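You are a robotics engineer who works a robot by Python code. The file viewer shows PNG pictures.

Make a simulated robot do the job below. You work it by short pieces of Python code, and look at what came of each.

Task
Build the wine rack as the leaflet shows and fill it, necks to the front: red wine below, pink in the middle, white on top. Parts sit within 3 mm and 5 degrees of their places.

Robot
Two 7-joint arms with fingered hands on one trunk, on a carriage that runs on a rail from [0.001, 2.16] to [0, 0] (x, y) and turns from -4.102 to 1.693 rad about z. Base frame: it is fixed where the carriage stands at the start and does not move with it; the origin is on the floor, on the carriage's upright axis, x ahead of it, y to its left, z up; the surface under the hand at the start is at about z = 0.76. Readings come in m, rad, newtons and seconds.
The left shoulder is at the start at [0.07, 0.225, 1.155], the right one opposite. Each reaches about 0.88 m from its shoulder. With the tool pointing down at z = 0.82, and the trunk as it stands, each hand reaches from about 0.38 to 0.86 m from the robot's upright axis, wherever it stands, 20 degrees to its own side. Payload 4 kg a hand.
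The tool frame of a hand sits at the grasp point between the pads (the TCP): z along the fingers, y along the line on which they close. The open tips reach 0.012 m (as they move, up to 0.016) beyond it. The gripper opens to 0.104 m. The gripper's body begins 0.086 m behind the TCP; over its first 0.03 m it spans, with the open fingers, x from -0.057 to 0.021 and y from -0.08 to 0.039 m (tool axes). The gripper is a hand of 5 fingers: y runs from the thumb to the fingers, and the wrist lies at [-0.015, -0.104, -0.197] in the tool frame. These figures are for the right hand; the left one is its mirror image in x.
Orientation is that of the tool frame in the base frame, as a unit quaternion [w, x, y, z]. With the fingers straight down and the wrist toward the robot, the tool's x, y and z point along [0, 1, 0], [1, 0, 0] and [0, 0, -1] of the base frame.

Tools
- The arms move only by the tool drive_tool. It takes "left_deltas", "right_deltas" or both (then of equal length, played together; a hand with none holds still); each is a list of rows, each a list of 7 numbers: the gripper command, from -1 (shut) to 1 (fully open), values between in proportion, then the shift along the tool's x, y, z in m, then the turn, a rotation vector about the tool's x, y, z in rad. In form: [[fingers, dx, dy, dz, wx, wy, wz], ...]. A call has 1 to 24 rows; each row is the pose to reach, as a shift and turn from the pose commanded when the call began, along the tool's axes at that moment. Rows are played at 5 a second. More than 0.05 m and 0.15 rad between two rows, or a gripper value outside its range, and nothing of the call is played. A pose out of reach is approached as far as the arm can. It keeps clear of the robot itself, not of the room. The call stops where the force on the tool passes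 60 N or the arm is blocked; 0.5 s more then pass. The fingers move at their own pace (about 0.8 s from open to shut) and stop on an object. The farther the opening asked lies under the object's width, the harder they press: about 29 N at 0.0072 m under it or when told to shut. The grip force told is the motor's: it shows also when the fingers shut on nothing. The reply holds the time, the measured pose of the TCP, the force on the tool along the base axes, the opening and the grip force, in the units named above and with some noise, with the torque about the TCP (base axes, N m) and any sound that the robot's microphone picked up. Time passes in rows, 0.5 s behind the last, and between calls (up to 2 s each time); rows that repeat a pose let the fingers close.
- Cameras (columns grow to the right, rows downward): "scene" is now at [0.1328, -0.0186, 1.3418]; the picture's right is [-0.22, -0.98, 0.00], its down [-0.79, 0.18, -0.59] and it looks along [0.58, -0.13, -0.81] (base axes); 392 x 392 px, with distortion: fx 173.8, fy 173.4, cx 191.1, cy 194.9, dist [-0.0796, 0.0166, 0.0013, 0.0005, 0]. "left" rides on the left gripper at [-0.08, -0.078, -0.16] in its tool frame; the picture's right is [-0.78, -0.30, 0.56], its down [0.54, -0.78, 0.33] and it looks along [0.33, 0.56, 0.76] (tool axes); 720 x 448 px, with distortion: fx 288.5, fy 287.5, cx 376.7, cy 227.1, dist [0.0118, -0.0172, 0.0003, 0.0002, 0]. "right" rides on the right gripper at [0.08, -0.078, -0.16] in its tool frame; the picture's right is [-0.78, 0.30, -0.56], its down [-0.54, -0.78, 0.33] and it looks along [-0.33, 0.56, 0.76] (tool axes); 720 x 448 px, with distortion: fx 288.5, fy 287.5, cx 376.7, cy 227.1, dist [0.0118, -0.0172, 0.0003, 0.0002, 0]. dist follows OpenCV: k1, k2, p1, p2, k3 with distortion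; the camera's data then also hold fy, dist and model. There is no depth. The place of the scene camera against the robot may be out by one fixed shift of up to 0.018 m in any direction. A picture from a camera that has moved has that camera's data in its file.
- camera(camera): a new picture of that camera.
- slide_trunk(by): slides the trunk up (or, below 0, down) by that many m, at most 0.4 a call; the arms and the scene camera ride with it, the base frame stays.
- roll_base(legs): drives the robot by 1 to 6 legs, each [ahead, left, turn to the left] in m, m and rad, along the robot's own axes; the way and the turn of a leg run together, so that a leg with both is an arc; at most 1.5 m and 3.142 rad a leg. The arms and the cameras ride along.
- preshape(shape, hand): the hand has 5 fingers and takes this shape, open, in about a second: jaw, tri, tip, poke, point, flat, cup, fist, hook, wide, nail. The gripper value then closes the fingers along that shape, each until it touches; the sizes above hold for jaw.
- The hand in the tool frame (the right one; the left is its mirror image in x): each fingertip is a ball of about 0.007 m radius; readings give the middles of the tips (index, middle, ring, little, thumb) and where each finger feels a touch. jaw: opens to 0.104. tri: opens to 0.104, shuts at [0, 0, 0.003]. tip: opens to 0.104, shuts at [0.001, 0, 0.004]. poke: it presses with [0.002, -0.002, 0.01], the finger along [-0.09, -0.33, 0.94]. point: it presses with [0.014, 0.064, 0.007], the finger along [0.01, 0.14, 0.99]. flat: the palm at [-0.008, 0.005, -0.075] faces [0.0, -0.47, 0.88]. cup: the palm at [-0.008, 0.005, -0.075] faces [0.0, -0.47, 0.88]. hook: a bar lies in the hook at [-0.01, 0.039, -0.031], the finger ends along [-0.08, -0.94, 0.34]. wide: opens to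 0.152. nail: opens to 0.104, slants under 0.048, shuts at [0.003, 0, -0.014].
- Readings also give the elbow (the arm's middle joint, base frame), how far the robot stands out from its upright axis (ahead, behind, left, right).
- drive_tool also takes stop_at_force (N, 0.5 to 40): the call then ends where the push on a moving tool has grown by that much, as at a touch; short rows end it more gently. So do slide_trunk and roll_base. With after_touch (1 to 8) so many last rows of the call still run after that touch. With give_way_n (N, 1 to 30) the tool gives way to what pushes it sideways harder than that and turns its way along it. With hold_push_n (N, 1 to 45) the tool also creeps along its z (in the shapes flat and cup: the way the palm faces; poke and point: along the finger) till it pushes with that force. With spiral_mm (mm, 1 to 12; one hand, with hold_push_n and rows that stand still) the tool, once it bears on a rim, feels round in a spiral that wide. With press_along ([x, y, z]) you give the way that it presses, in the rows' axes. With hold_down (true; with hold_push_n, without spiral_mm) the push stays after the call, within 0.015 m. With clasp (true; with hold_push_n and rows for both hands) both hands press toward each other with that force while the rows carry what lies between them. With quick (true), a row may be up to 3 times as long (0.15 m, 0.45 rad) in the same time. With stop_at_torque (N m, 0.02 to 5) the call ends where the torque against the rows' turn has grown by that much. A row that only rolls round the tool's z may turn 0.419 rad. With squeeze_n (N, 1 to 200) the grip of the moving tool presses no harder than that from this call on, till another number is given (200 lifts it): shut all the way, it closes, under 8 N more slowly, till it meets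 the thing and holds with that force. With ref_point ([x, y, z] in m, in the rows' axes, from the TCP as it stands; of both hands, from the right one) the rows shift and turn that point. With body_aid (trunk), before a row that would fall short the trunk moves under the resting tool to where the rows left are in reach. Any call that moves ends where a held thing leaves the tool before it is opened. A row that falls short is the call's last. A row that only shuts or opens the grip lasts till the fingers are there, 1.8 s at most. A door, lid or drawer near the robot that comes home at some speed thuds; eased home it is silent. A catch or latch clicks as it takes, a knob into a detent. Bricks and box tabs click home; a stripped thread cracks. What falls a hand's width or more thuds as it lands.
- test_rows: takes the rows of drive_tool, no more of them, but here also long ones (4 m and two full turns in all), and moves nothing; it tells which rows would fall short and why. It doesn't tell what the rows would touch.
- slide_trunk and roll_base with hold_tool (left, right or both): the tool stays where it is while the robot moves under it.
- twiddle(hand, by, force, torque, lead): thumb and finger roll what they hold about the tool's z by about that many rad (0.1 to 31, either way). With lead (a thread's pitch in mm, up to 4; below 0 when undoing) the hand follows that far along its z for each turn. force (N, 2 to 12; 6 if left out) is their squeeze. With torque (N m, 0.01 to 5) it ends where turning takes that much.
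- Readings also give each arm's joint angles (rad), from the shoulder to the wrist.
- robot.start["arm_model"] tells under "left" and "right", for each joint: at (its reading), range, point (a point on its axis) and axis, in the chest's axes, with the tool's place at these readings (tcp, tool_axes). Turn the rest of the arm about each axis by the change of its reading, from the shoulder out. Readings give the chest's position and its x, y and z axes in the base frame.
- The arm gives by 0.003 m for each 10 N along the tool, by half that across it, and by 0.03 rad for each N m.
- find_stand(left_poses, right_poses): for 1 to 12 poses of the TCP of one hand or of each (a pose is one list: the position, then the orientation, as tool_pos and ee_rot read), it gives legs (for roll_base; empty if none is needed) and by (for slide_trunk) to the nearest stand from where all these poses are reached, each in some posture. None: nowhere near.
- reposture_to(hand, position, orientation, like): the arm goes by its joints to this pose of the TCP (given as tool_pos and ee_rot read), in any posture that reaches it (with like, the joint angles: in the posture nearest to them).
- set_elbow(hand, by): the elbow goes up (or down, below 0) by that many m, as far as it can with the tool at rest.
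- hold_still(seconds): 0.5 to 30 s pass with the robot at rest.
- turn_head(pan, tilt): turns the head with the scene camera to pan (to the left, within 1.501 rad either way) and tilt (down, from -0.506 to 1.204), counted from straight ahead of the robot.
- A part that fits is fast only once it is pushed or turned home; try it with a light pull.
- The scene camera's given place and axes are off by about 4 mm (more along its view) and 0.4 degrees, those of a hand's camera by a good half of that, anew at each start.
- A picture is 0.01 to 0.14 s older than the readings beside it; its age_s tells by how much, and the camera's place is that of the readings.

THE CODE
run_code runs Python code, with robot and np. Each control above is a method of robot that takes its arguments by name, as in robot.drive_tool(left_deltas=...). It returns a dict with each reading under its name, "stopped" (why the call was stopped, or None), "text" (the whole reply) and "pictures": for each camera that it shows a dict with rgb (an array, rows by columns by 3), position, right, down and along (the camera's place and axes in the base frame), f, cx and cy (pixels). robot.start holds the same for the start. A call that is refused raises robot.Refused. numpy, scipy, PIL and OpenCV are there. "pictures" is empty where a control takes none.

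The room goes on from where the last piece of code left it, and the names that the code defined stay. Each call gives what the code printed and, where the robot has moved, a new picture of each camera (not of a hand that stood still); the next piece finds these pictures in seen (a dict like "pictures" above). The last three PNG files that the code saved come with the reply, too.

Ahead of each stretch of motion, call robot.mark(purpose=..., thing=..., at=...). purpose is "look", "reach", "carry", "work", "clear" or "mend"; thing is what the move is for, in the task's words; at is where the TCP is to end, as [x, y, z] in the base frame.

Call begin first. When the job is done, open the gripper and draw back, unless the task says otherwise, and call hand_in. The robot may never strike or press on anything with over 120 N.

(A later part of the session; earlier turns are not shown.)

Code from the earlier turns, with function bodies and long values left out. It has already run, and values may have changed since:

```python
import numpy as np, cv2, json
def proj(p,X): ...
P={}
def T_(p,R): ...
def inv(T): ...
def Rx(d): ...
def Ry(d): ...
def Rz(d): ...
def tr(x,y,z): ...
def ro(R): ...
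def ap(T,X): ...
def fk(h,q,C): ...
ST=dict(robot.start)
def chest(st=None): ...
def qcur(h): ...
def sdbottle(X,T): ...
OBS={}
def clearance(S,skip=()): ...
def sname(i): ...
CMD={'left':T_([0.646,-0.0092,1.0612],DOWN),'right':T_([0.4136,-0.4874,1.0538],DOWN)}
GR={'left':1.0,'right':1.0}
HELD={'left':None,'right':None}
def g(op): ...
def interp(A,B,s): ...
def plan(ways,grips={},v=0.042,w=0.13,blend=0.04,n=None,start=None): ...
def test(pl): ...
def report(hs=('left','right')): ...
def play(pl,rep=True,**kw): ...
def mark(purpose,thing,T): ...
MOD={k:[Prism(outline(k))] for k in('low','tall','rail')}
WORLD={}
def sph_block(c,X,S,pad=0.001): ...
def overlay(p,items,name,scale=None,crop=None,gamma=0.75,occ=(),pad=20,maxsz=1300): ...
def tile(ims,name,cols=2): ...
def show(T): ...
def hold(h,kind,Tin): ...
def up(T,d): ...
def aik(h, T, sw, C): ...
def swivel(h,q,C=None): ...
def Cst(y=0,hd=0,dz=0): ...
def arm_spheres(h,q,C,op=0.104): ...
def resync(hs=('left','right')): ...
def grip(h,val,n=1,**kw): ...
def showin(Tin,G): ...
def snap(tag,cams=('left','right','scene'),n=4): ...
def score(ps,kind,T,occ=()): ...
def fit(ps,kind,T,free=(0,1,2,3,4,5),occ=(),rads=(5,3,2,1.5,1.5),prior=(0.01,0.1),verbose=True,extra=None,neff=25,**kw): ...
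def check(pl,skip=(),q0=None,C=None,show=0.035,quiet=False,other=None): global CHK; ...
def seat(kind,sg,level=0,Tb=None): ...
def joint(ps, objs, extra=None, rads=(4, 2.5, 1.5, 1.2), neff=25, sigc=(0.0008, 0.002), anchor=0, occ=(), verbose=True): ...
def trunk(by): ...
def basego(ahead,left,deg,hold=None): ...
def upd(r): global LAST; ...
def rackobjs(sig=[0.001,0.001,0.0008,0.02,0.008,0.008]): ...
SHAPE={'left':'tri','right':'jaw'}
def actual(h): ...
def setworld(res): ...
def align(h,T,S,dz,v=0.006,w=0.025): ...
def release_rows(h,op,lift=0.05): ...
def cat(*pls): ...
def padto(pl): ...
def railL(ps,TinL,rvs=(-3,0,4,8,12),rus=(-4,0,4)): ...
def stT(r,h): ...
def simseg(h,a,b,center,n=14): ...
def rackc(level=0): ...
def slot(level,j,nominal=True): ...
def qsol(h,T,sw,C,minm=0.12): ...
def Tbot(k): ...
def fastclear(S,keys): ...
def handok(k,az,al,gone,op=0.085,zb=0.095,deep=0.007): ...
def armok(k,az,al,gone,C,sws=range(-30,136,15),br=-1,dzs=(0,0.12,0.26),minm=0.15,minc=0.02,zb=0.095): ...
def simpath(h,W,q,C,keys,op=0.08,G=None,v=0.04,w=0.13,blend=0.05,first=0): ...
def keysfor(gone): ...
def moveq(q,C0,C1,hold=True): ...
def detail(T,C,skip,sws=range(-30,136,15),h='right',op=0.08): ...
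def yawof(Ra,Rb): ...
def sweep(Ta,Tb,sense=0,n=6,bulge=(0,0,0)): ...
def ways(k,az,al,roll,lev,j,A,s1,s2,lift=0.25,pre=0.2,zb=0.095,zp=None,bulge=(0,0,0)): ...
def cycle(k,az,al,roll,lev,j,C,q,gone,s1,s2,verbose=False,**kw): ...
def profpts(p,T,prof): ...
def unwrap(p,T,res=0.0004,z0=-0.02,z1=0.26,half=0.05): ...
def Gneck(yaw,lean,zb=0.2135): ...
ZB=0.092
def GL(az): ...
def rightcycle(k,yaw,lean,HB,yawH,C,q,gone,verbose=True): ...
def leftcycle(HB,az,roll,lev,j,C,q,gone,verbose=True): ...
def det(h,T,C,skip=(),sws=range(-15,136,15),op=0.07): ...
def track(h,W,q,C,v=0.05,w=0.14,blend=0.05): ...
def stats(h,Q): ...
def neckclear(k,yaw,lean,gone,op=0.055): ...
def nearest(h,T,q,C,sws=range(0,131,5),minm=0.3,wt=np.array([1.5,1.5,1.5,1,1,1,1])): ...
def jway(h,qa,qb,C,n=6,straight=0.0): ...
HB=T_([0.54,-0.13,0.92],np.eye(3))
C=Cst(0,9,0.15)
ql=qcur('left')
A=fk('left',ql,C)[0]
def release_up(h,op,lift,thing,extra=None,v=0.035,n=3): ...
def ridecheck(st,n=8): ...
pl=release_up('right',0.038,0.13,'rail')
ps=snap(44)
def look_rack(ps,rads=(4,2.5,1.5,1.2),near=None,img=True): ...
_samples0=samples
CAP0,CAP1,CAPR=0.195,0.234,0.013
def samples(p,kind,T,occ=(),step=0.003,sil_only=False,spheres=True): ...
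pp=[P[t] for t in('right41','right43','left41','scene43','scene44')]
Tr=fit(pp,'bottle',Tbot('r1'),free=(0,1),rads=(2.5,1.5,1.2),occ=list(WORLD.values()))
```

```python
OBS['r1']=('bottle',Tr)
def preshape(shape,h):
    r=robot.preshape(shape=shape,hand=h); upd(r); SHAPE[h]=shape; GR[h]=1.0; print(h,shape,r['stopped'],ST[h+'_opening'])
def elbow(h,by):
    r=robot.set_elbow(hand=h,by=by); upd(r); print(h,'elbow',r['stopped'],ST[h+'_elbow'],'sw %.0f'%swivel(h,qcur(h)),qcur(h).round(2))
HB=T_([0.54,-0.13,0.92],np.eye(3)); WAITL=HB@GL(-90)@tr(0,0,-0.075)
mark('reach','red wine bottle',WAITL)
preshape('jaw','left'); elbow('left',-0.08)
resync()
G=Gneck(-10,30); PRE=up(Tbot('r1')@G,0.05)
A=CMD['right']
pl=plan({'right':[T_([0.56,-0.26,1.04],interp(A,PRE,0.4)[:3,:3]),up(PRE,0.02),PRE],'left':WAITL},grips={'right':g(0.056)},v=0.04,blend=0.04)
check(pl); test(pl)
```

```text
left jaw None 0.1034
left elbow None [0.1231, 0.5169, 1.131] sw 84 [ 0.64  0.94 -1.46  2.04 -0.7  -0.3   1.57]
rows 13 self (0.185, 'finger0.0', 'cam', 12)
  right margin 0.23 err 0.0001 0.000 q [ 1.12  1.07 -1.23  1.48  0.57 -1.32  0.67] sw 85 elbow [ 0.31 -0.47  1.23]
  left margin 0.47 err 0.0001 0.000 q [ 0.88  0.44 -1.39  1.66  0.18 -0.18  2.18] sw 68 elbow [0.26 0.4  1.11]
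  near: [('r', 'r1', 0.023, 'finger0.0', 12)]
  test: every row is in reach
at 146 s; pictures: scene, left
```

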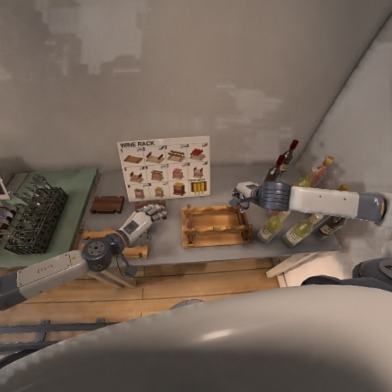

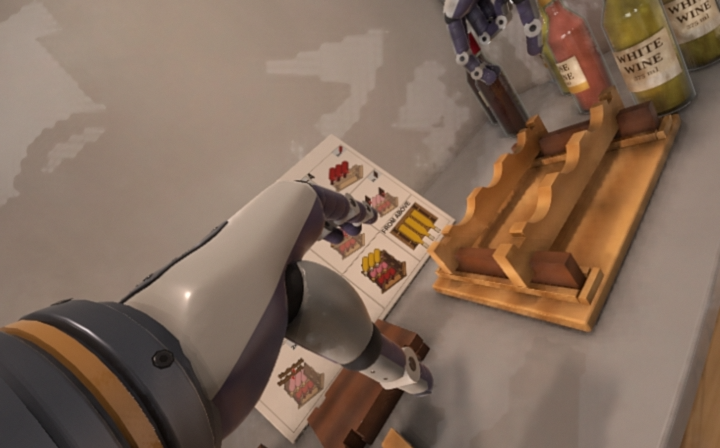

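```python
mark('reach','red wine bottle',PRE); play(pl)
ps=snap(45,('right','left','scene'))
def fitstand(ps,k,rads=(6,4,2.5,1.5),kind='bottle',img=True):
    T=fit(ps,'cap',Tbot(k),free=(0,1),rads=rads,occ=list(WORLD.values()),prior=(0.006,0.1)); print(k,show(T))
    if img: tile([overlay(p,[('bottle',T)],None,maxsz=600,occ=list(WORLD.values())) for p in ps if len(samples(p,'bottle',T)[0])],'a.png',cols=3)
    return T
Tr=fitstand(ps,'r1')
```

```text
right pos [ 0.6818 -0.4286  1.0264] off mm [-1.6 -0.9  0.3] deg [ 0.3 -0.1 -0.1] F [-0.4, -0.8, 0.1] M [-0.02, 0.0, 0.0] open 0.0557 grip 0.1 q [ 1.11  1.08 -1.2   1.48  0.57 -1.32  0.66] elbow [ 0.31 -0.47  1.23]
left pos [ 0.54   -0.0616  1.0318] off mm [0.  1.  0.4] deg [-0.2  0.2  0.1] F [-0.7, 0.4, 0.2] M [0.0, -0.04, 0.05] open 0.0986 grip 0.0 q [ 0.87  0.44 -1.38  1.66  0.24 -0.18  2.12] elbow [0.26 0.4  1.1 ]
   t: 149.1 | left joints allow a turn about the tool's z of: [2.443, -3.316] | right joints allow a turn about the tool's z of: [1.92, -1.745] | chest position: [0.0006, 0.0016, 1.3026]
 fit cap n [79, 98, 87] med 0.31 moved [ 0.5 -1.3] sd [0.06 0.13]
r1 [ 0.6836 -0.4306  0.76  ] yaw 90.00
at 149 s; pictures: scene, right, left, a.png
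```

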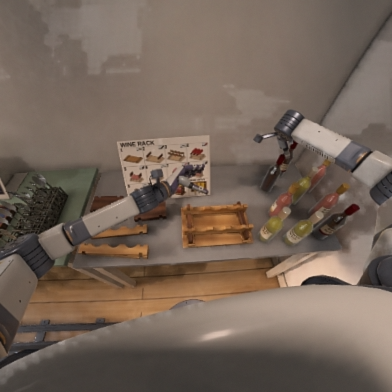

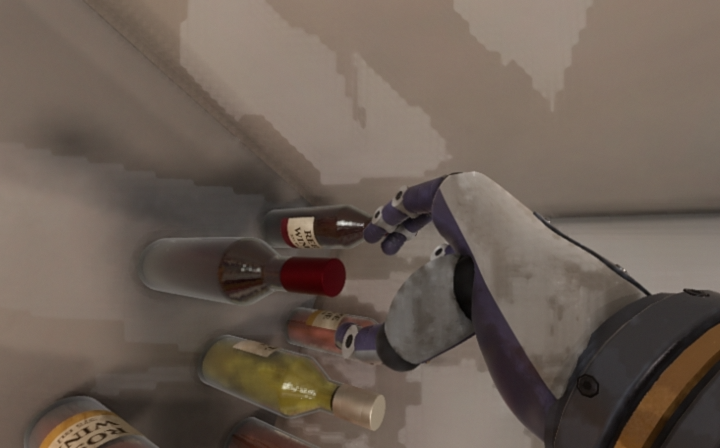

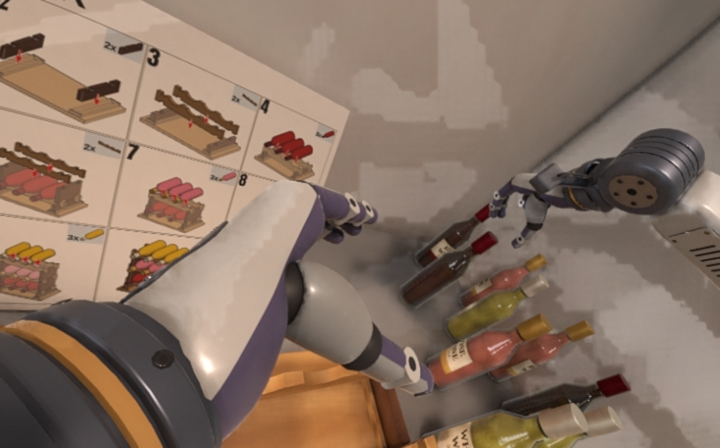

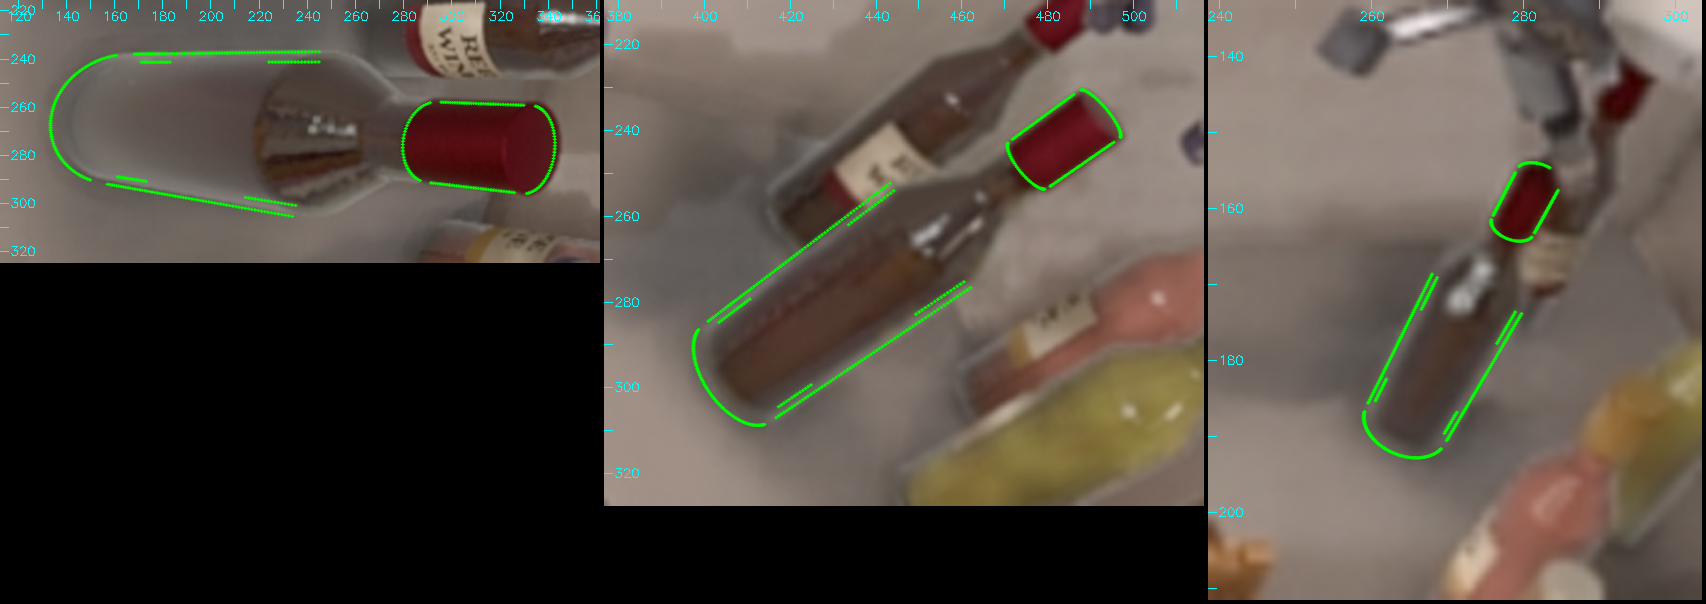

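```python
OBS['r1']=('bottle',Tr)
resync(('right',)); Tg=Tbot('r1')@G; pl=plan({'right':Tg},v=0.015); mark('reach','red wine bottle',Tg); play(pl,rep=False)
print('off',((inv(Tg)@actual('right'))[:3,3]*1e3).round(1),ST['right_touch'])
grip('right',-1,n=2,squeeze_n=28); print(ST['right_fingertips'])
ps=snap(46,('right','left','scene'))
Tb_=fit(ps,'bottle',Tbot('r1'),free=(0,1,3,4),rads=(3,2,1.5),occ=list(WORLD.values()),prior=(0.004,0.03))
tile([overlay(p,[('bottle',Tb_)],None,maxsz=700,occ=list(WORLD.values())) for p in ps[:2]],'a.png',cols=2)
```

```text
off [1.  2.1 0.4] None
right pos [ 0.6865 -0.4294  0.9755] off mm [ 2.6 -0.3 -0.6] deg [-0.2 -0.1 -0.1] F [-0.4, 0.8, 0.7] M [0.06, -0.03, 0.0] open 0.0177 grip 27.7 q [ 1.04  1.03 -1.25  1.41  0.5  -1.23  0.73] elbow [ 0.31 -0.46  1.21]
   t: 153.0 | left_mean force: [0.16, -0.09, -0.03] | right_mean force: [-0.07, 0.02, 0.17] | right_touch: [[0.0071, 0.0114, 0.0049], [-0.007, 0.0121, 0.0033], -, -, [-0.0002, -0.0145, 0.0028]] | right joints allow a turn about the tool's z of: [1.745, -1.745] | chest position: [0.0005, 0.0014, 1.3059]
[[0.0085, 0.0139, 0.0043], [-0.007, 0.0159, 0.0039], [-0.0252, -0.0067, -0.0617], [-0.0354, -0.0078, -0.0672], [0.0002, -0.0174, 0.0029]]
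 fit bottle n [199, 222, 235] med 0.49 moved [ 1.4 -1.8 -0.7 -0.2] sd [0.2  0.48 0.15 0.08]
at 153 s; pictures: scene, right, a.png
```

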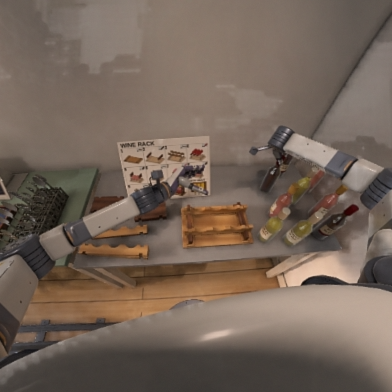

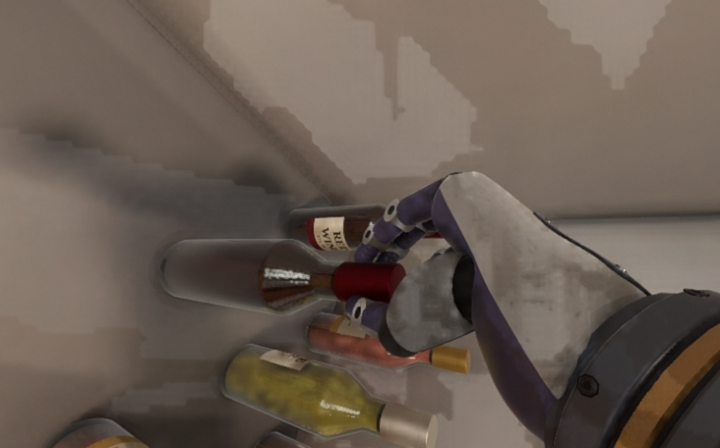

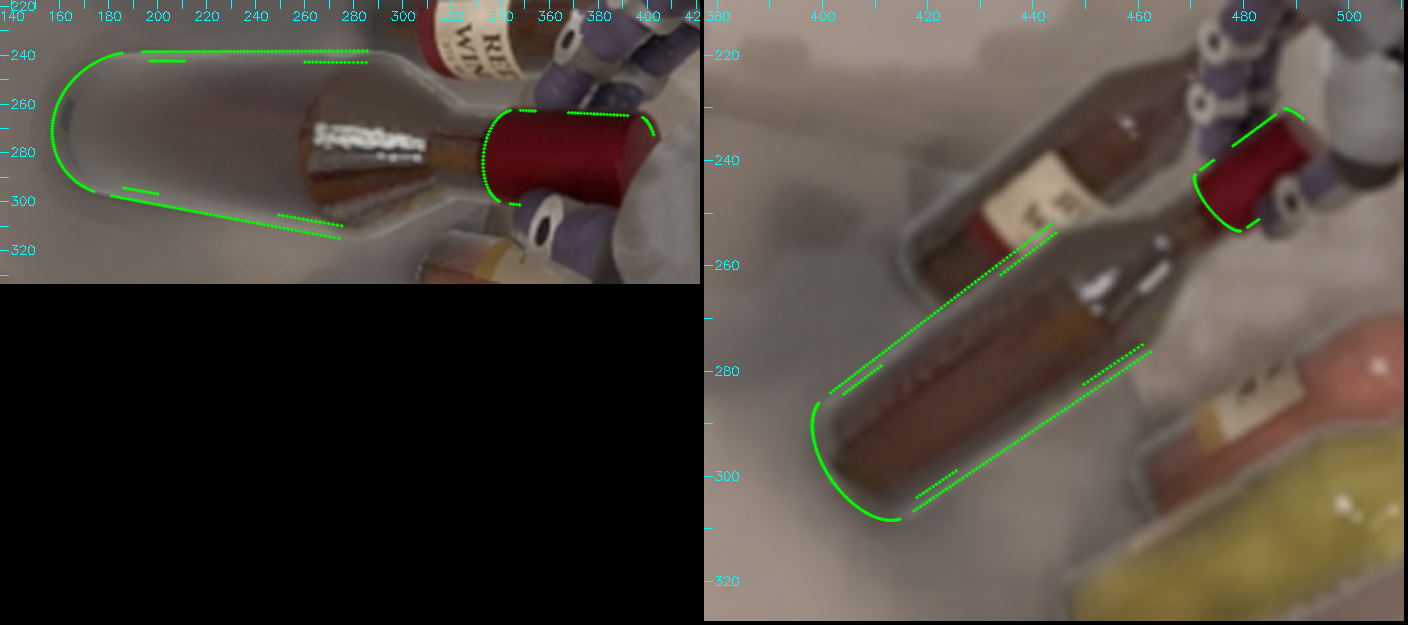

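```python
TinR=inv(ps[0]['tool']['right'])@Tbot('r1'); OBS.pop('r1'); hold('right','bottle',TinR)
A=CMD['right']; mark('carry','red wine bottle',HB@ro(Rz(55))@G)
play({'right':[(up(A,z),-1) for z in(0.002,0.006,0.012,0.018,0.02)]})
ps=snap(47,('right','left','scene')); A=ps[0]['tool']['right']
Tb_=fit(ps[:2],'bottle',A@TinR,free=(0,1,2,3,4),rads=(5,3,2,1.5),occ=list(WORLD.values()),prior=(0.004,0.05))
tile([overlay(p,[('bottle',Tb_)],None,maxsz=700,occ=list(WORLD.values())) for p in ps[:2]],'a.png',cols=2)
```

```text
right pos [ 0.685  -0.4285  0.9955] off mm [ 1.1  0.6 -0.6] deg [-0.  -0.1  0. ] F [0.5, -0.3, -7.5] M [0.04, -0.01, 0.01] open 0.0174 grip 27.5 q [ 1.06  1.05 -1.23  1.44  0.52 -1.27  0.7 ] elbow [ 0.31 -0.47  1.22]
   t: 155.0 | right_touch: [[0.0069, 0.0118, 0.0044], [-0.006, 0.0118, 0.0027], -, -, [0.0006, -0.0143, 0.0025]] | right joints allow a turn about the tool's z of: [1.745, -1.745] | chest position: [0.0016, 0.001, 1.3063]
 fit bottle n [211, 217] med 0.32 moved [ 0.9 -5.1  0.5 -2.1  0.1] sd [0.21 0.5  0.43 0.2  0.09]
at 155 s; pictures: scene, right, a.png
```

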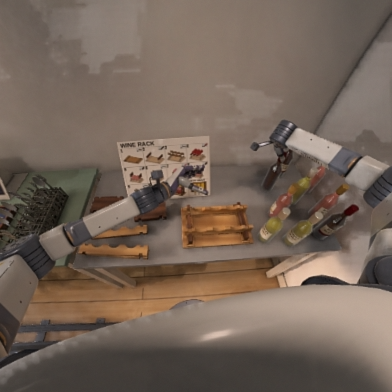

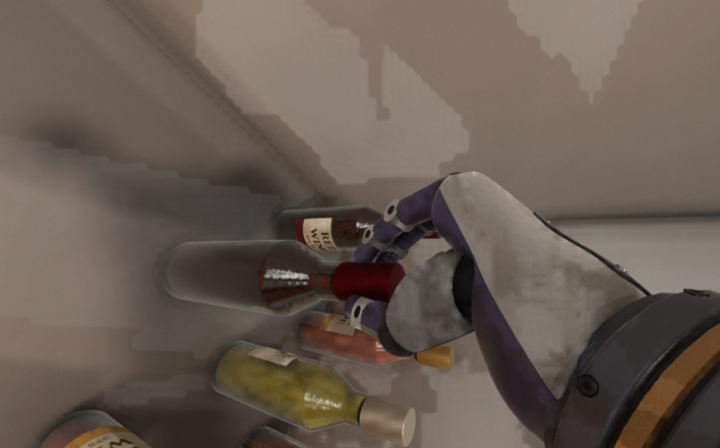

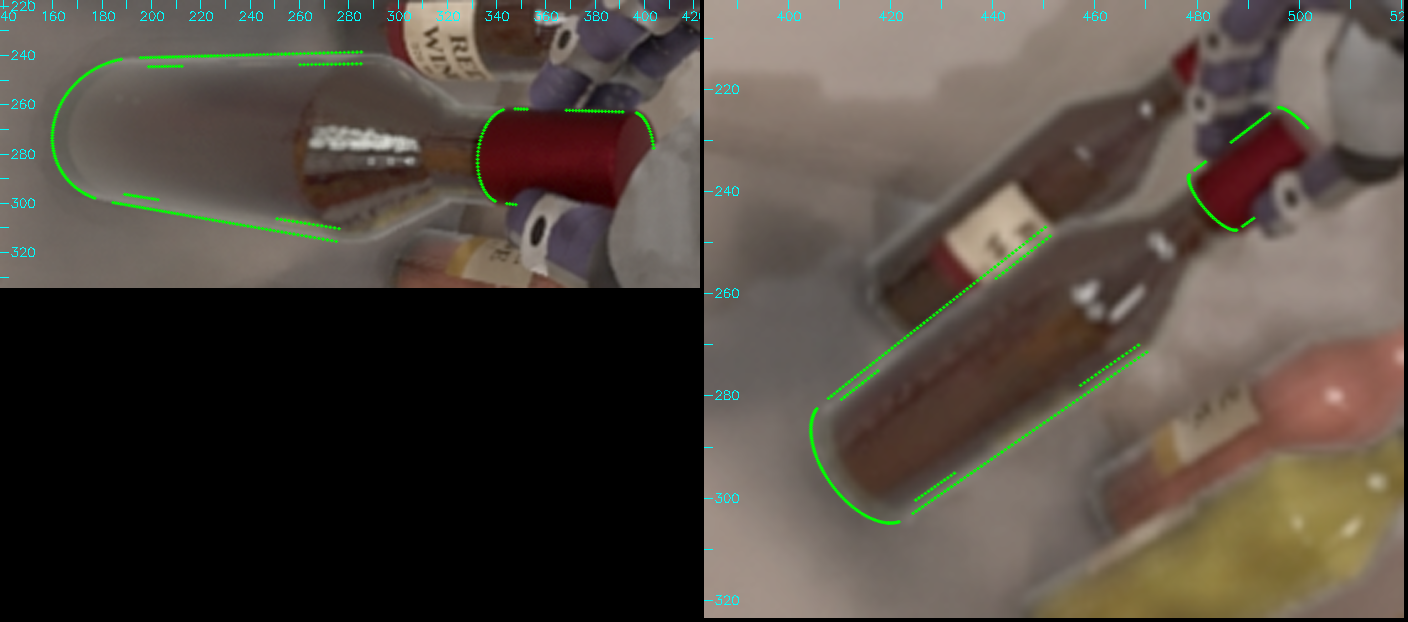

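```python
def handpose(yaw,yawH,HB): return HB@ro(Rz(yawH-yaw))@inv(TinR)
THR=handpose(-10,45,HB); A=CMD['right']
pl=plan({'right':[T_([A[0,3]-0.01,A[1,3]+0.03,1.10],A[:3,:3]),THR]},v=0.03,w=0.1,blend=0.06); check(pl)
def fitheld(ps,T,h,rads=(8,5,3,2,1.5),piv=0.2135,tilts=(-2.5,0,2.5)):
    Pv=tr(0,0,piv); occ=list(WORLD.values()); out=[]
    def ex(Tq): return (ap(Tq,[0,0,piv])-ap(T,[0,0,piv]))/0.003
    for a in tilts:
        for b in tilts:
            T0=T@Pv@ro(Rx(a)@Ry(b))@inv(Pv)
            Tq=fit(ps,'bottle',T0,free=(0,1,2,3,4),rads=(3,2,1.5),occ=occ,prior=(0.01,0.08),extra=ex,verbose=False); out.append((score(ps,'bottle',Tq,occ),Tq))
    out.sort(key=lambda o:-o[0]); print('scores',[round(float(o[0]),2) for o in out[:6]])
    Tq=fit(ps,'bottle',out[0][1],free=(0,1,2,3,4),rads=(1.5,1.2),occ=occ,prior=(0.01,0.08),extra=ex)
    print('bottle at grip point moved mm',((ap(Tq,[0,0,piv])-ap(T,[0,0,piv]))*1e3).round(1),'axis',Tq[:3,2].round(3),'was',T[:3,2].round(3))
    ims=[]
    for p in ps:
        try: ims.append(overlay(p,[('bottle',Tq)],None,maxsz=650 if p['cam']!='scene' else 350,occ=occ))
        except Exception: pass
    tile(ims,'a.png',cols=3); return Tq
if test(pl) and CHK['self_'][0]>0.012:
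    play(pl)
    ps=snap(48,('right','left','scene')); Tb_=fitheld(ps,ps[0]['tool']['right']@TinR,'right')
```

```text
rows 16 self (0.049, 'finger0.0', 'held', 15)
  right margin 0.22 err 0.0001 0.000 q [ 1.25  0.98 -1.18  2.3   0.76 -1.48  0.42] sw 78 elbow [ 0.34 -0.45  1.25]
  near: [('r', 'table', 0.019, 'held', 0)]
  test: every row is in reach
right pos [ 0.5398 -0.1254  1.1328] off mm [-0.3  1.8 -2.2] deg [-0.5  0.4  0.3] F [0.2, 0.2, -5.9] M [0.06, -0.01, 0.02] open 0.0157 grip 28.3 q [ 1.24  0.97 -1.18  2.29  0.76 -1.48  0.41] elbow [ 0.34 -0.44  1.25]
   t: 158.6 | right_touch: [[0.0088, 0.0116, 0.0052], [-0.0061, 0.0113, 0.0025], -, -, [0.0008, -0.0136, 0.0035]] | right joints allow a turn about the tool's z of: [0.873, -3.84] | chest position: [0.0014, 0.002, 1.3077]
scores [0.41, 0.41, 0.4, 0.37, 0.37, 0.36]
 fit bottle n [156, 115, 97] med 0.48 moved [-0.9 -1.2 -0.  -0.3  0.2] sd [0.2  0.35 0.06 0.11 0.06]
bottle at grip point moved mm [ 0.5  1.7 -1. ] axis [0.001 0.034 0.999] was [0.008 0.007 1.   ]
at 159 s; pictures: scene, right, a.png
```

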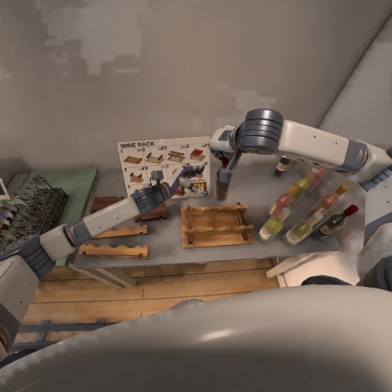

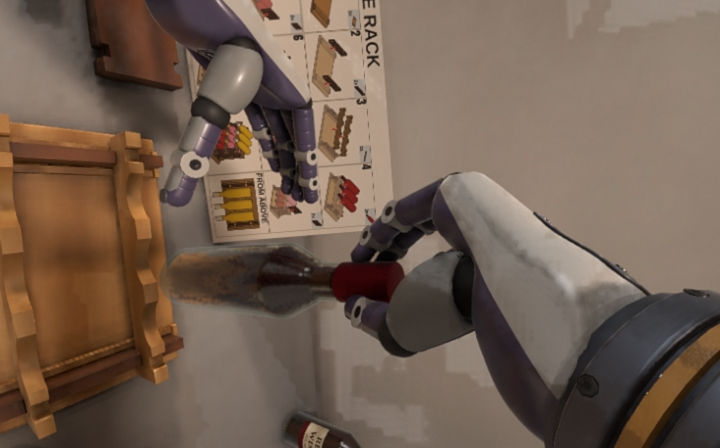

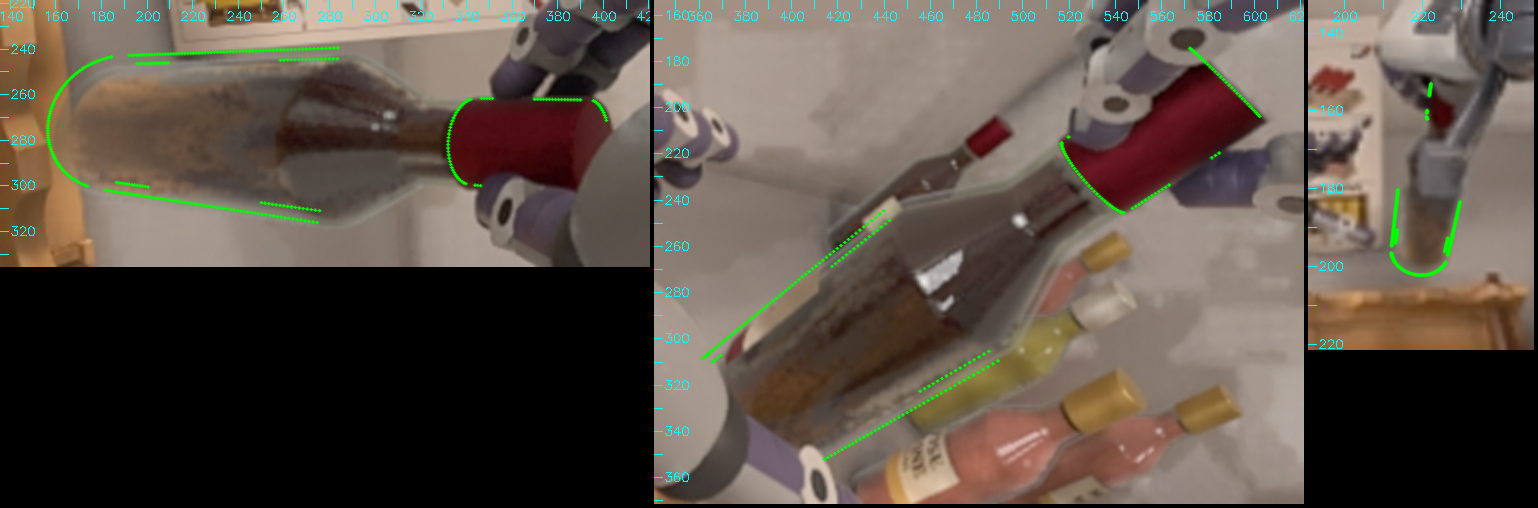

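```python
def enh(im):
    a=im.astype(float); lo,hi=np.percentile(a,2),np.percentile(a,99); return np.clip((a-lo)/(hi-lo)*255,0,255).astype(np.uint8)
T47=P['right47']['tool']['right']@TinR
tile([enh(unwrap(p,T,res=0.00028)) for p,T in((P['right45'],Tr),(P['left45'],Tr),(ps[0],Tb_),(ps[1],Tb_))],'a.png',cols=4)
```

```text
at 159 s; pictures: a.png
```

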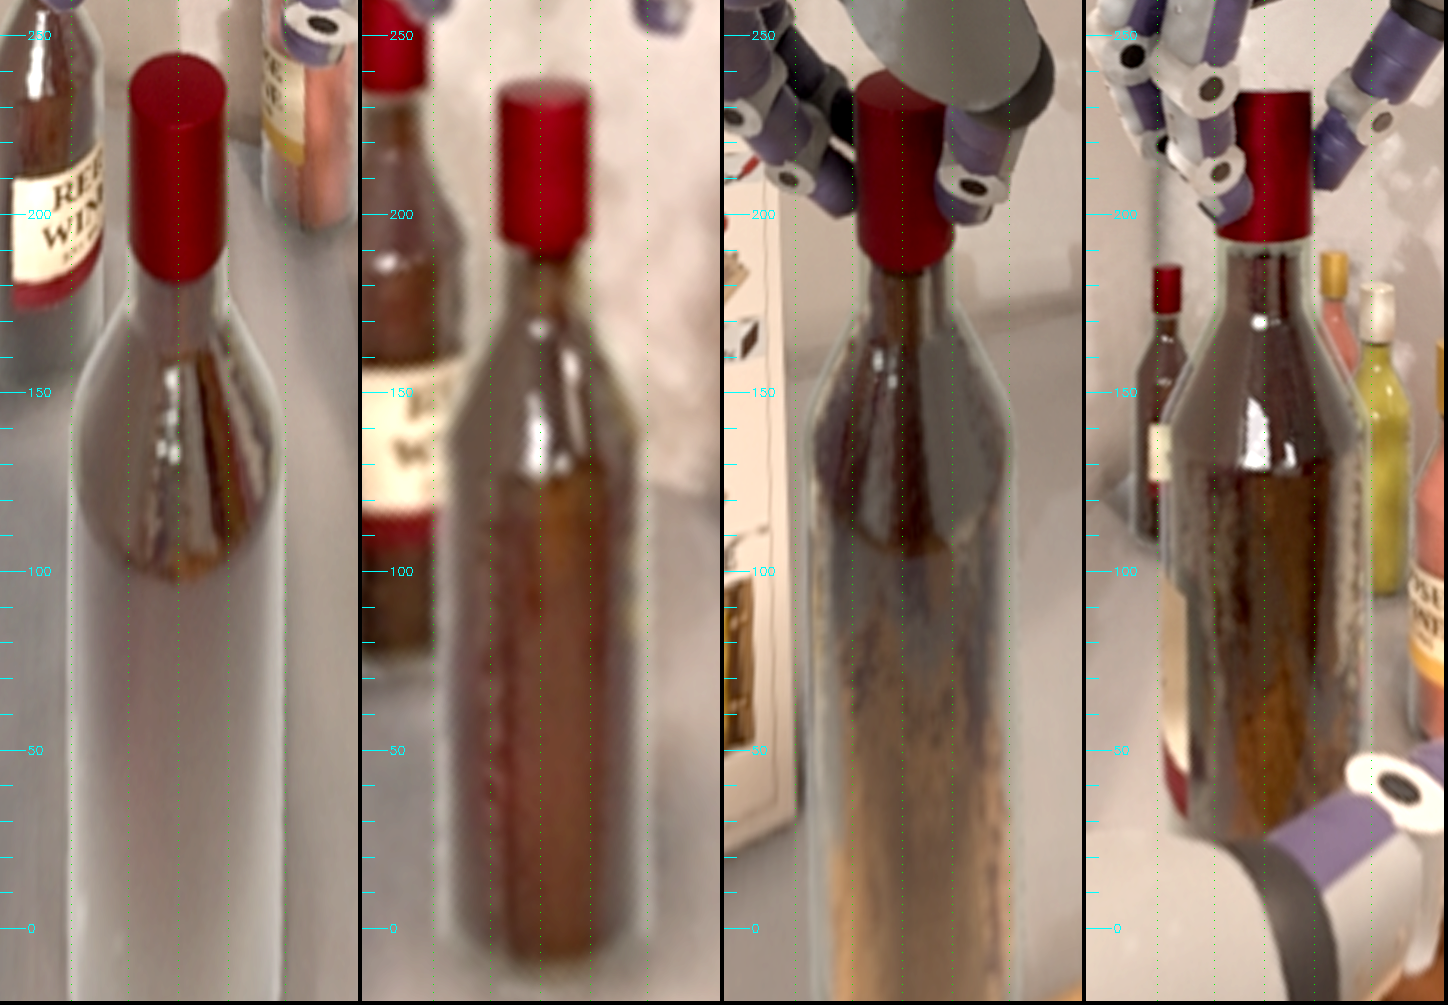

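```python
from scipy.ndimage import gaussian_filter1d
RB_=0.0295
def bodycons(p,T,occ=(),rng=0.008,bands=((0.008,0.036),(0.04,0.07),(0.07,0.10),(0.104,0.136))):
    c=ap(inv(T),p['position']); a=np.arctan2(c[1],c[0]); d=np.hypot(c[0],c[1]); e=np.array([-np.sin(a),np.cos(a),0]); f=np.array([np.cos(a),np.sin(a),0]); out=[]
    if d<0.05: return out
    res=0.0002; us=np.arange(-0.045,0.045,res); px=np.linalg.norm(c-[0,0,0.07])/p['f']; Ra=RB_*d/np.sqrt(d*d-RB_**2); Hh,Ww=p['rgb'].shape[:2]
    S_=p['S'][sdbottle(p['S'][:,:3],T)>-0.002]; off=RB_*RB_/d
    for z0,z1 in bands:
        zs=np.arange(z0,z1,0.001); ok=np.ones(len(zs),bool)
        for s in(1,-1):
            Xw=ap(T,s*RB_*e+off*f+zs[:,None]*np.array([0,0,1.])); ok&=~sph_block(p['position'],Xw,S_)
            for k2,T2 in occ:
                Ti=inv(T2)
                for pr in MOD[k2]: ok&=~pr.blocks(ap(Ti,p['position']),ap(Ti,Xw))
            uv=np.nan_to_num(proj(p,ap(T,s*0.038*e+zs[:,None]*np.array([0,0,1.]))),nan=-9); ok&=(uv[:,0]>1)&(uv[:,0]<Ww-2)&(uv[:,1]>1)&(uv[:,1]<Hh-2)
        if ok.sum()<10: continue
        zs=zs[ok]; Y=us[None,:,None]*e+zs[:,None,None]*np.array([0,0,1.])
        # shear so that each row is sampled at the height of its own outline points
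        Y=Y*((d-off)/d*np.array([1,1,0])+np.array([0,0,1.]))+off*f
        uv=np.nan_to_num(proj(p,ap(T,Y.reshape(-1,3))),nan=0).reshape(len(zs),len(us),2).astype(np.float32)
        im=cv2.remap(p['rgb'].astype(np.float32),uv[...,0],uv[...,1],cv2.INTER_CUBIC); gr=gaussian_filter1d(im,0.35*px/res,axis=1,order=1)*px/res
        gm=np.sqrt((np.median(gr,axis=0)**2).sum(1)); gm=np.minimum(gm,25)**0.5
        cs=np.arange(-rng,rng,0.0001); I=lambda x:np.interp(x,us,gm)
        sc=sum(w*np.sqrt(I(cs-r)*I(cs+r)) for r,w in((Ra,1.0),(Ra-0.0035,0.6)))-0.9*np.maximum(I(cs-Ra-0.0032),I(cs+Ra+0.0032))*0.8
        j=sc.argmax()
        if 0<j<len(cs)-1: out.append((float(zs.mean()),T[:3,:3]@e,ap(T,cs[j]*e+[0,0,zs.mean()]),float(sc[j]),float(cs[j]),px))
    return out
def fitbottle(ps,T,piv=0.2135,sp=0.003,occ=None,free=(0,1,2,3,4),rads=(7,4,2.5,1.5),img=True,name='a.png',sa=0.06,extra=None):
    occ=list(WORLD.values()) if occ is None else occ; T0=T.copy()
    def ex0(Tq): return np.r_[(ap(Tq,[0,0,piv])-ap(T0,[0,0,piv]))/sp,(Tq[:3,2]-T0[:3,2])/sa,extra(Tq) if extra else []]
    for it,rng in enumerate((0.010,0.005,0.003)):
        bc=[b for p in ps if p['cam']!='scene' for b in bodycons(p,T,occ,rng)]
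        w=np.array([np.clip(b[3]/2.5,0.1,1.2)/max(0.0005,0.6*b[5]) for b in bc])
        for k in range(2):
            r=np.array([b[1]@(ap(T,[0,0,b[0]])-b[2]) for b in bc]); w2=w/np.sqrt(1+(r/(rng*(1 if k==0 else 0.25)))**2)
            ex=lambda Tq: np.r_[ex0(Tq),np.array([b[1]@(ap(Tq,[0,0,b[0]])-b[2]) for b in bc])*w2]
            T=fit(ps,'cap',T,free=free,rads=rads if it==0 and k==0 else (2,1.5),occ=occ,prior=(0.05,0.5),extra=ex,verbose=(it==2 and k==1))
    print(' body',[(round(b[0]*1e3),round(b[3],1),round(float(b[1]@(ap(T,[0,0,b[0]])-b[2]))*1e3,1)) for b in bc])
    print(' pivot moved mm',((ap(T,[0,0,piv])-ap(T0,[0,0,piv]))*1e3).round(1),'axis',T[:3,2].round(3),'was',T0[:3,2].round(3))
    if img:
        ims=[]
        for p in ps:
            if p['cam']=='scene': continue
            try: ims+=[overlay(p,[('bottle',T)],None,maxsz=560,occ=occ),enh(unwrap(p,T,res=0.0005))]
            except Exception: pass
        tile(ims,name,cols=4)
    return T
Tb_=fitbottle(ps,ps[0]['tool']['right']@TinR)
```

```text
fit cap n [46, 56, 16] med 0.31 moved [ 0.1  0.1 -0.   0.  -0.1] sd [0.5  0.71 0.04 0.19 0.13]
 body [(22, 4.1, -3.3), (55, 4.9, 1.3), (85, 4.6, 1.6), (120, 5.5, 1.9), (61, 3.7, 0.2), (85, 4.0, 0.4), (120, 5.4, -0.1)]
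 pivot moved mm [ 0.4  2.  -0.9] axis [0.007 0.037 0.999] was [0.008 0.007 1.   ]
at 159 s; pictures: a.png
```

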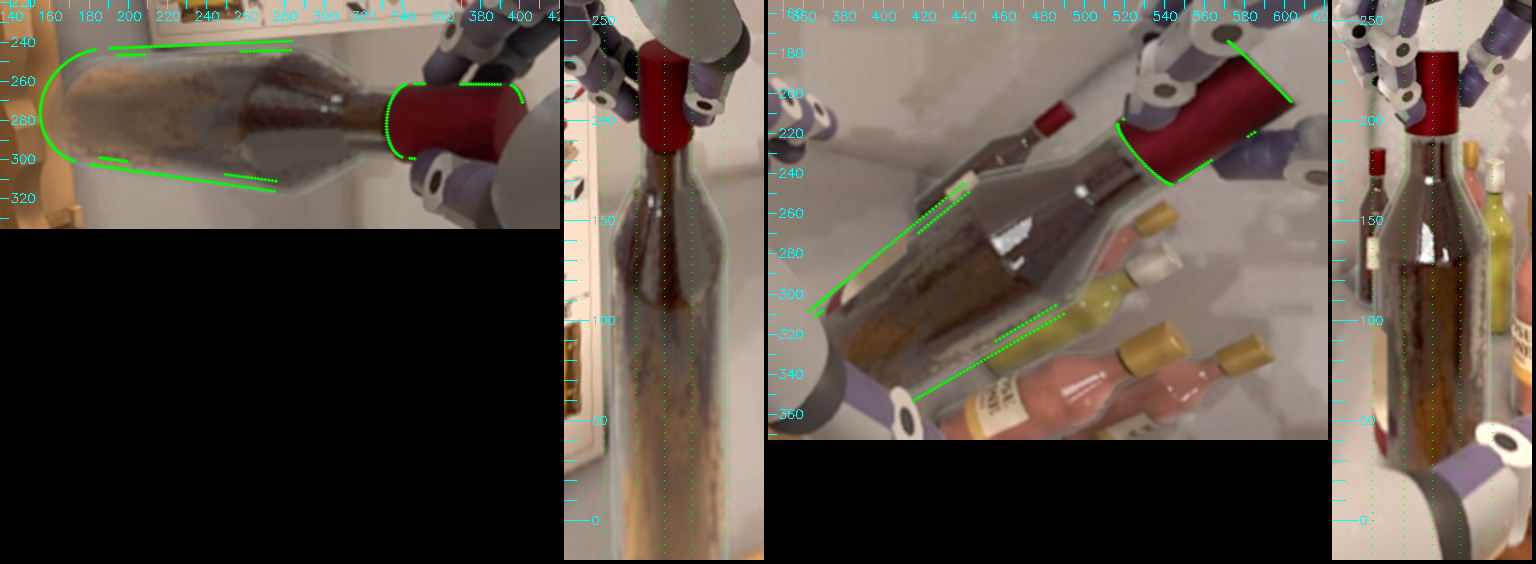

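```python
def bframe(T,xdir,piv=0.2135,axis=None):
    z=T[:3,2] if axis is None else np.array(axis)/np.linalg.norm(axis); x=np.array(xdir,float); x=x-z*(x@z); x/=np.linalg.norm(x)
    return T_(ap(T,[0,0,piv])-z*piv,np.array([x,np.cross(z,x),z]).T)
TbH=bframe(Tb_,[1,0,0],axis=0.6*Tb_[:3,2]+0.4*np.array([0,0,1.])); print(np.round(TbH,4))
TL=TbH@GL(-90); resync(); hold('right','bottle',inv(CMD['right'])@TbH)
pl=plan({'left':TL},v=0.022); check(pl)
if test(pl):
    mark('reach','red wine bottle',TL); play(pl,rep=False); print('off',((inv(TL)@actual('left'))[:3,3]*1e3).round(1),ST['left_touch'])
    grip('left',-1,n=2,squeeze_n=29); print(ST['left_fingertips']); report(('right',))
    ps=snap(49,('right','left','scene'))
```

```text
[[ 1.      0.      0.0042  0.5389]
 [-0.0001  0.9998  0.0221 -0.1313]
 [-0.0042 -0.0221  0.9997  0.9167]
 [ 0.      0.      0.      1.    ]]
rows 6 self (0.017, 'thumb.2', 'held', 5)
  left margin 0.63 err 0.0000 0.000 q [ 0.76  0.22 -1.32  1.5   0.14 -0.2   2.08] sw 56 elbow [0.26 0.33 1.07]
  near: []
  test: every row is in reach
off [-0.5 -0.5  0.1] None
left pos [ 0.5377 -0.1342  1.0087] off mm [-1.6  0.1 -0.1] deg [ 0.3 -0.3 -0.1] F [-0.7, -0.6, 0.3] M [0.0, -0.14, -0.04] open 0.0491 grip 29.0 q [ 0.78  0.23 -1.34  1.51  0.11 -0.2   2.13] elbow [0.26 0.33 1.07]
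   t: 163.3 | left_mean force: [0.02, 0.04, -0.01] | left_touch: [[-0.0053, 0.0305, 0.0034], [0.0105, 0.0307, 0.0035], [0.0273, 0.0306, 0.0015], -, [-0.0002, -0.0272, 0.002]] | right_mean force: [0.2, 0.13, -6.54] | right_touch: [[0.0085, 0.0108, 0.005], [-0.0063, 0.0113, 0.0034], -, -, [0.0009, -0.0142, 0.0024]] | left joints allow a turn about the tool's z of: [1.745, -2.793] | chest position: [0.0009, 0.0026, 1.3052]
[[-0.0058, 0.0347, 0.0042], [0.0108, 0.0364, 0.0044], [0.0264, 0.0358, -0.0003], [0.0419, 0.0329, -0.0111], [0.0007, -0.0313, 0.0029]]
right pos [ 0.54   -0.1249  1.1327] off mm [0.5 0.9 0.2] deg [-0.1 -0.1  0.1] F [1.8, 0.7, -6.4] M [0.05, 0.0, 0.03] open 0.0157 grip 28.0 q [ 1.25  0.97 -1.18  2.29  0.76 -1.49  0.41] elbow [ 0.34 -0.44  1.24]
   t: 163.3 | left_mean force: [0.02, 0.04, -0.01] | left_touch: [[-0.0053, 0.0305, 0.0034], [0.0105, 0.0307, 0.0035], [0.0273, 0.0306, 0.0015], -, [-0.0002, -0.0272, 0.002]] | right_mean force: [0.2, 0.13, -6.54] | right_touch: [[0.0085, 0.0108, 0.005], [-0.0063, 0.0113, 0.0034], -, -, [0.0009, -0.0142, 0.0024]] | left joints allow a turn about the tool's z of: [1.745, -2.793] | chest position: [0.0009, 0.0026, 1.3052]
at 163 s; pictures: scene, left
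```

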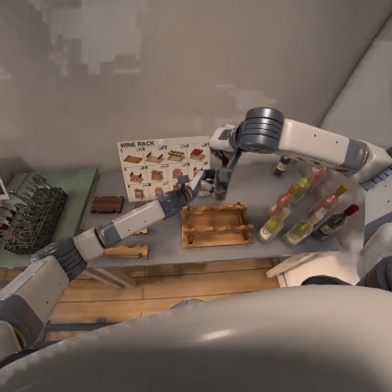

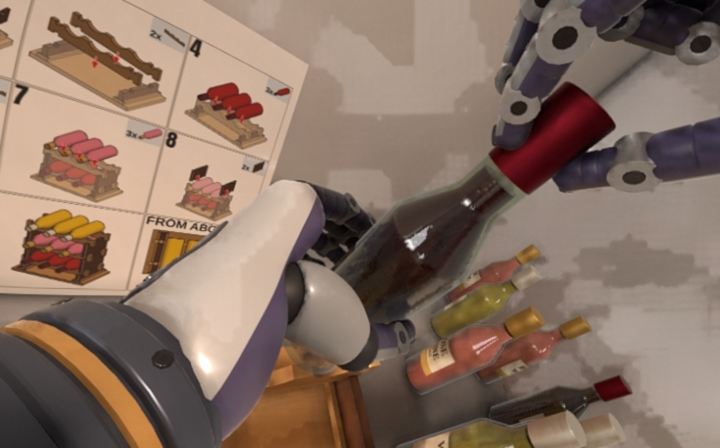

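```python
pl=release_up('right',0.058,0.045,'red wine bottle',v=0.025); hold('left','bottle',inv(CMD['left'])@TbH)
mark('clear','red wine bottle',pl['right'][-1][0]); play(pl); report(('left',))
ps=snap(50,('left','right','scene')); AL_=ps[0]['tool']['left']
Tb_=fitbottle(ps,AL_@inv(GL(-90)),piv=ZB,sp=0.002)
TinL=inv(AL_)@bframe(Tb_,(AL_@inv(GL(0)))[:3,0],piv=ZB); showin(TinL,GL(0))
```

```text
right pos [ 0.5397 -0.1259  1.178 ] off mm [-0.  -0.6  0.6] deg [-0.1 -0.2 -0.1] F [0.3, 0.1, 0.2] M [-0.01, -0.07, 0.01] open 0.0595 grip 0.1 q [ 1.36  0.95 -1.14  2.27  0.89 -1.55  0.39] elbow [ 0.35 -0.44  1.27]
   t: 165.9 | left_touch: [[-0.0051, 0.0316, 0.0029], [0.0127, 0.0322, 0.0023], [0.0281, 0.0311, 0.0009], -, [0.0012, -0.0274, 0.0022]] | right joints allow a turn about the tool's z of: [2.094, -3.665] | chest position: [0.0009, 0.0026, 1.3048]
left pos [ 0.54   -0.1326  1.007 ] off mm [ 0.7  1.7 -1.8] deg [ 0.1 -0.1 -0. ] F [-0.3, 0.6, -1.4] M [0.0, 0.01, 0.05] open 0.0474 grip 29.0 q [ 0.78  0.23 -1.34  1.51  0.11 -0.2   2.14] elbow [0.26 0.33 1.07]
   t: 165.9 | left_touch: [[-0.0051, 0.0316, 0.0029], [0.0127, 0.0322, 0.0023], [0.0281, 0.0311, 0.0009], -, [0.0012, -0.0274, 0.0022]] | right joints allow a turn about the tool's z of: [2.094, -3.665] | chest position: [0.0009, 0.0026, 1.3048]
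 fit cap n [75, 74] med 0.32 moved [ 0.4 -0.7  0.  -0.2 -0.1] sd [0.81 0.76 0.05 0.21 0.22]
 body [(120, 5.7, -0.2), (85, 5.0, 0.3), (120, 5.7, 2.0)]
 pivot moved mm [-0.7 -1.9 -2.2] axis [0.008 0.057 0.998] was [0.005 0.019 1.   ]
in hand: part moved (u,v,w) mm [ 5.4 -1.  -2.2] deg [-0.2 -2.2  0. ]
at 166 s; pictures: scene, right, a.png
```

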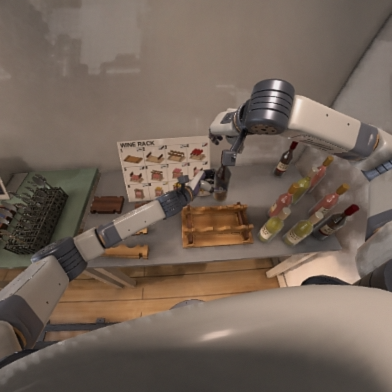

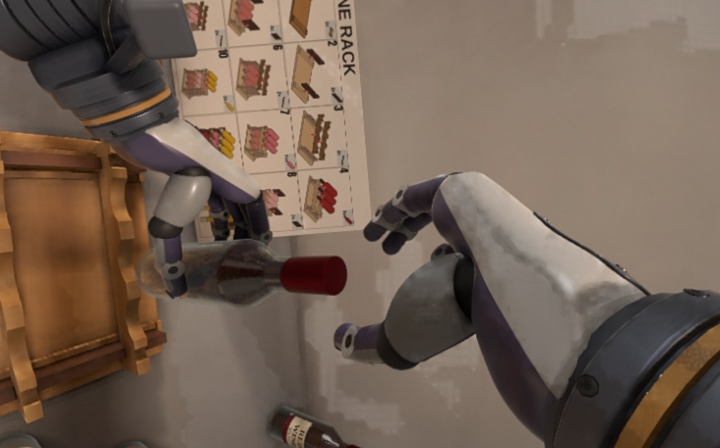

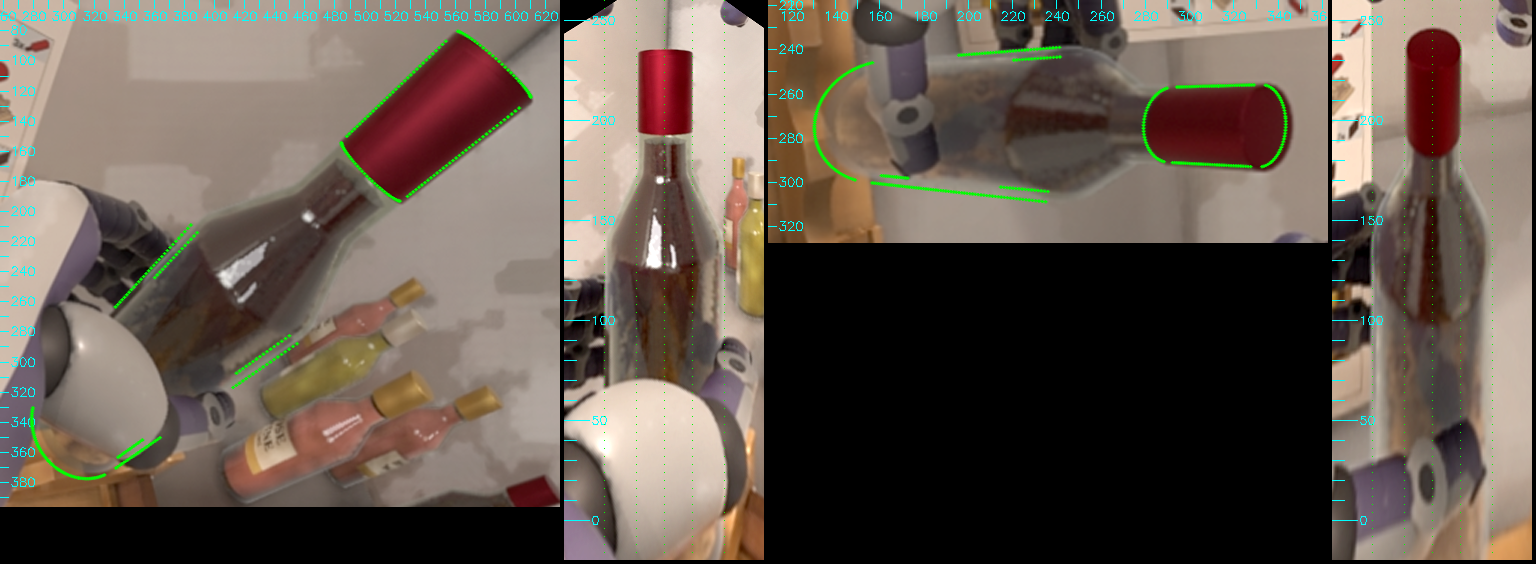

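```python
print(LAST['text'])
CAP0,CAP1,CAPR=0.193,0.235,0.0135
Tb_=fitbottle(ps,AL_@inv(GL(-90)),piv=ZB,sp=0.002)
TinL=inv(AL_)@bframe(Tb_,(AL_@inv(GL(0)))[:3,0],piv=ZB); showin(TinL,GL(0)); print(np.round(Tb_,4))
```

```text
t: 165.9
left_tool_pos: [0.54, -0.1326, 1.007]
left_ee_rot: [0.435, 0.556, 0.557, -0.437]
left_ft_force: [-0.3, 0.6, -1.4]
left_wrist_torque: [0.0, 0.01, 0.05]
left_opening: 0.0474
left_grip_force: 29.0
left_shape: jaw
left_fingertips: [[-0.0053, 0.0354, 0.0043], [0.0124, 0.0366, 0.0037], [0.0283, 0.0354, 0.0008], [0.0423, 0.0316, -0.0114], [0.0006, -0.0323, 0.0031]]
left_touch: [[-0.0051, 0.0316, 0.0029], [0.0127, 0.0322, 0.0023], [0.0281, 0.0311, 0.0009], -, [0.0012, -0.0274, 0.0022]]
left_joint angles: [0.777, 0.23, -1.337, 1.506, 0.108, -0.201, 2.136]
left_elbow: [0.2599, 0.3313, 1.0702]
right_tool_pos: [0.5397, -0.1259, 1.178]
right_ee_rot: [0.24, 0.368, 0.892, -0.103]
right_ft_force: [0.3, 0.1, 0.2]
right_wrist_torque: [-0.01, -0.07, 0.01]
right_opening: 0.0595
right_grip_force: 0.1
right_shape: tri
right_fingertips: [[0.009, 0.0362, 0.0041], [-0.0088, 0.0352, 0.0048], [-0.0249, -0.0071, -0.0546], [-0.0361, -0.0086, -0.0621], [-0.0001, -0.037, 0.0036]]
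right_joint angles: [1.36, 0.953, -1.136, 2.274, 0.89, -1.553, 0.386]
right_elbow: [0.3539, -0.4439, 1.2684]
right joints allow a turn about the tool's z of: [2.094, -3.665]
trunk travel left (down, up): [-0.8, 0.14]
robot x, y, heading: [-0.0021, 0.0019, 0.156]
stands out: [0.584, 0.228, 2.369, 0.564]
chest position: [0.0009, 0.0026, 1.3048]
chest axes: [[0.988, 0.1546, -0.0007], [-0.1546, 0.988, 0.0002], [0.0007, -0.0001, 1.0]]
head pan, tilt: [-0.222, 0.937]
 fit cap n [75, 105] med 0.14 moved [ 0.4 -0.7  0.  -0.2 -0.1] sd [0.7  0.74 0.05 0.2  0.19]
 body [(120, 5.6, -0.2), (85, 5.1, 0.0), (120, 5.7, 1.9)]
 pivot moved mm [-0.6 -1.7 -0.4] axis [0.005 0.053 0.999] was [0.005 0.019 1.   ]
in hand: part moved (u,v,w) mm [ 4.7 -0.6 -0.4] deg [-0.  -1.9  0. ]
[[ 1.      0.0002  0.0051  0.5383]
 [-0.0005  0.9986  0.0528 -0.1349]
 [-0.0051 -0.0528  0.9986  0.915 ]
 [ 0.      0.      0.      1.    ]]
at 166 s; pictures: a.png
```

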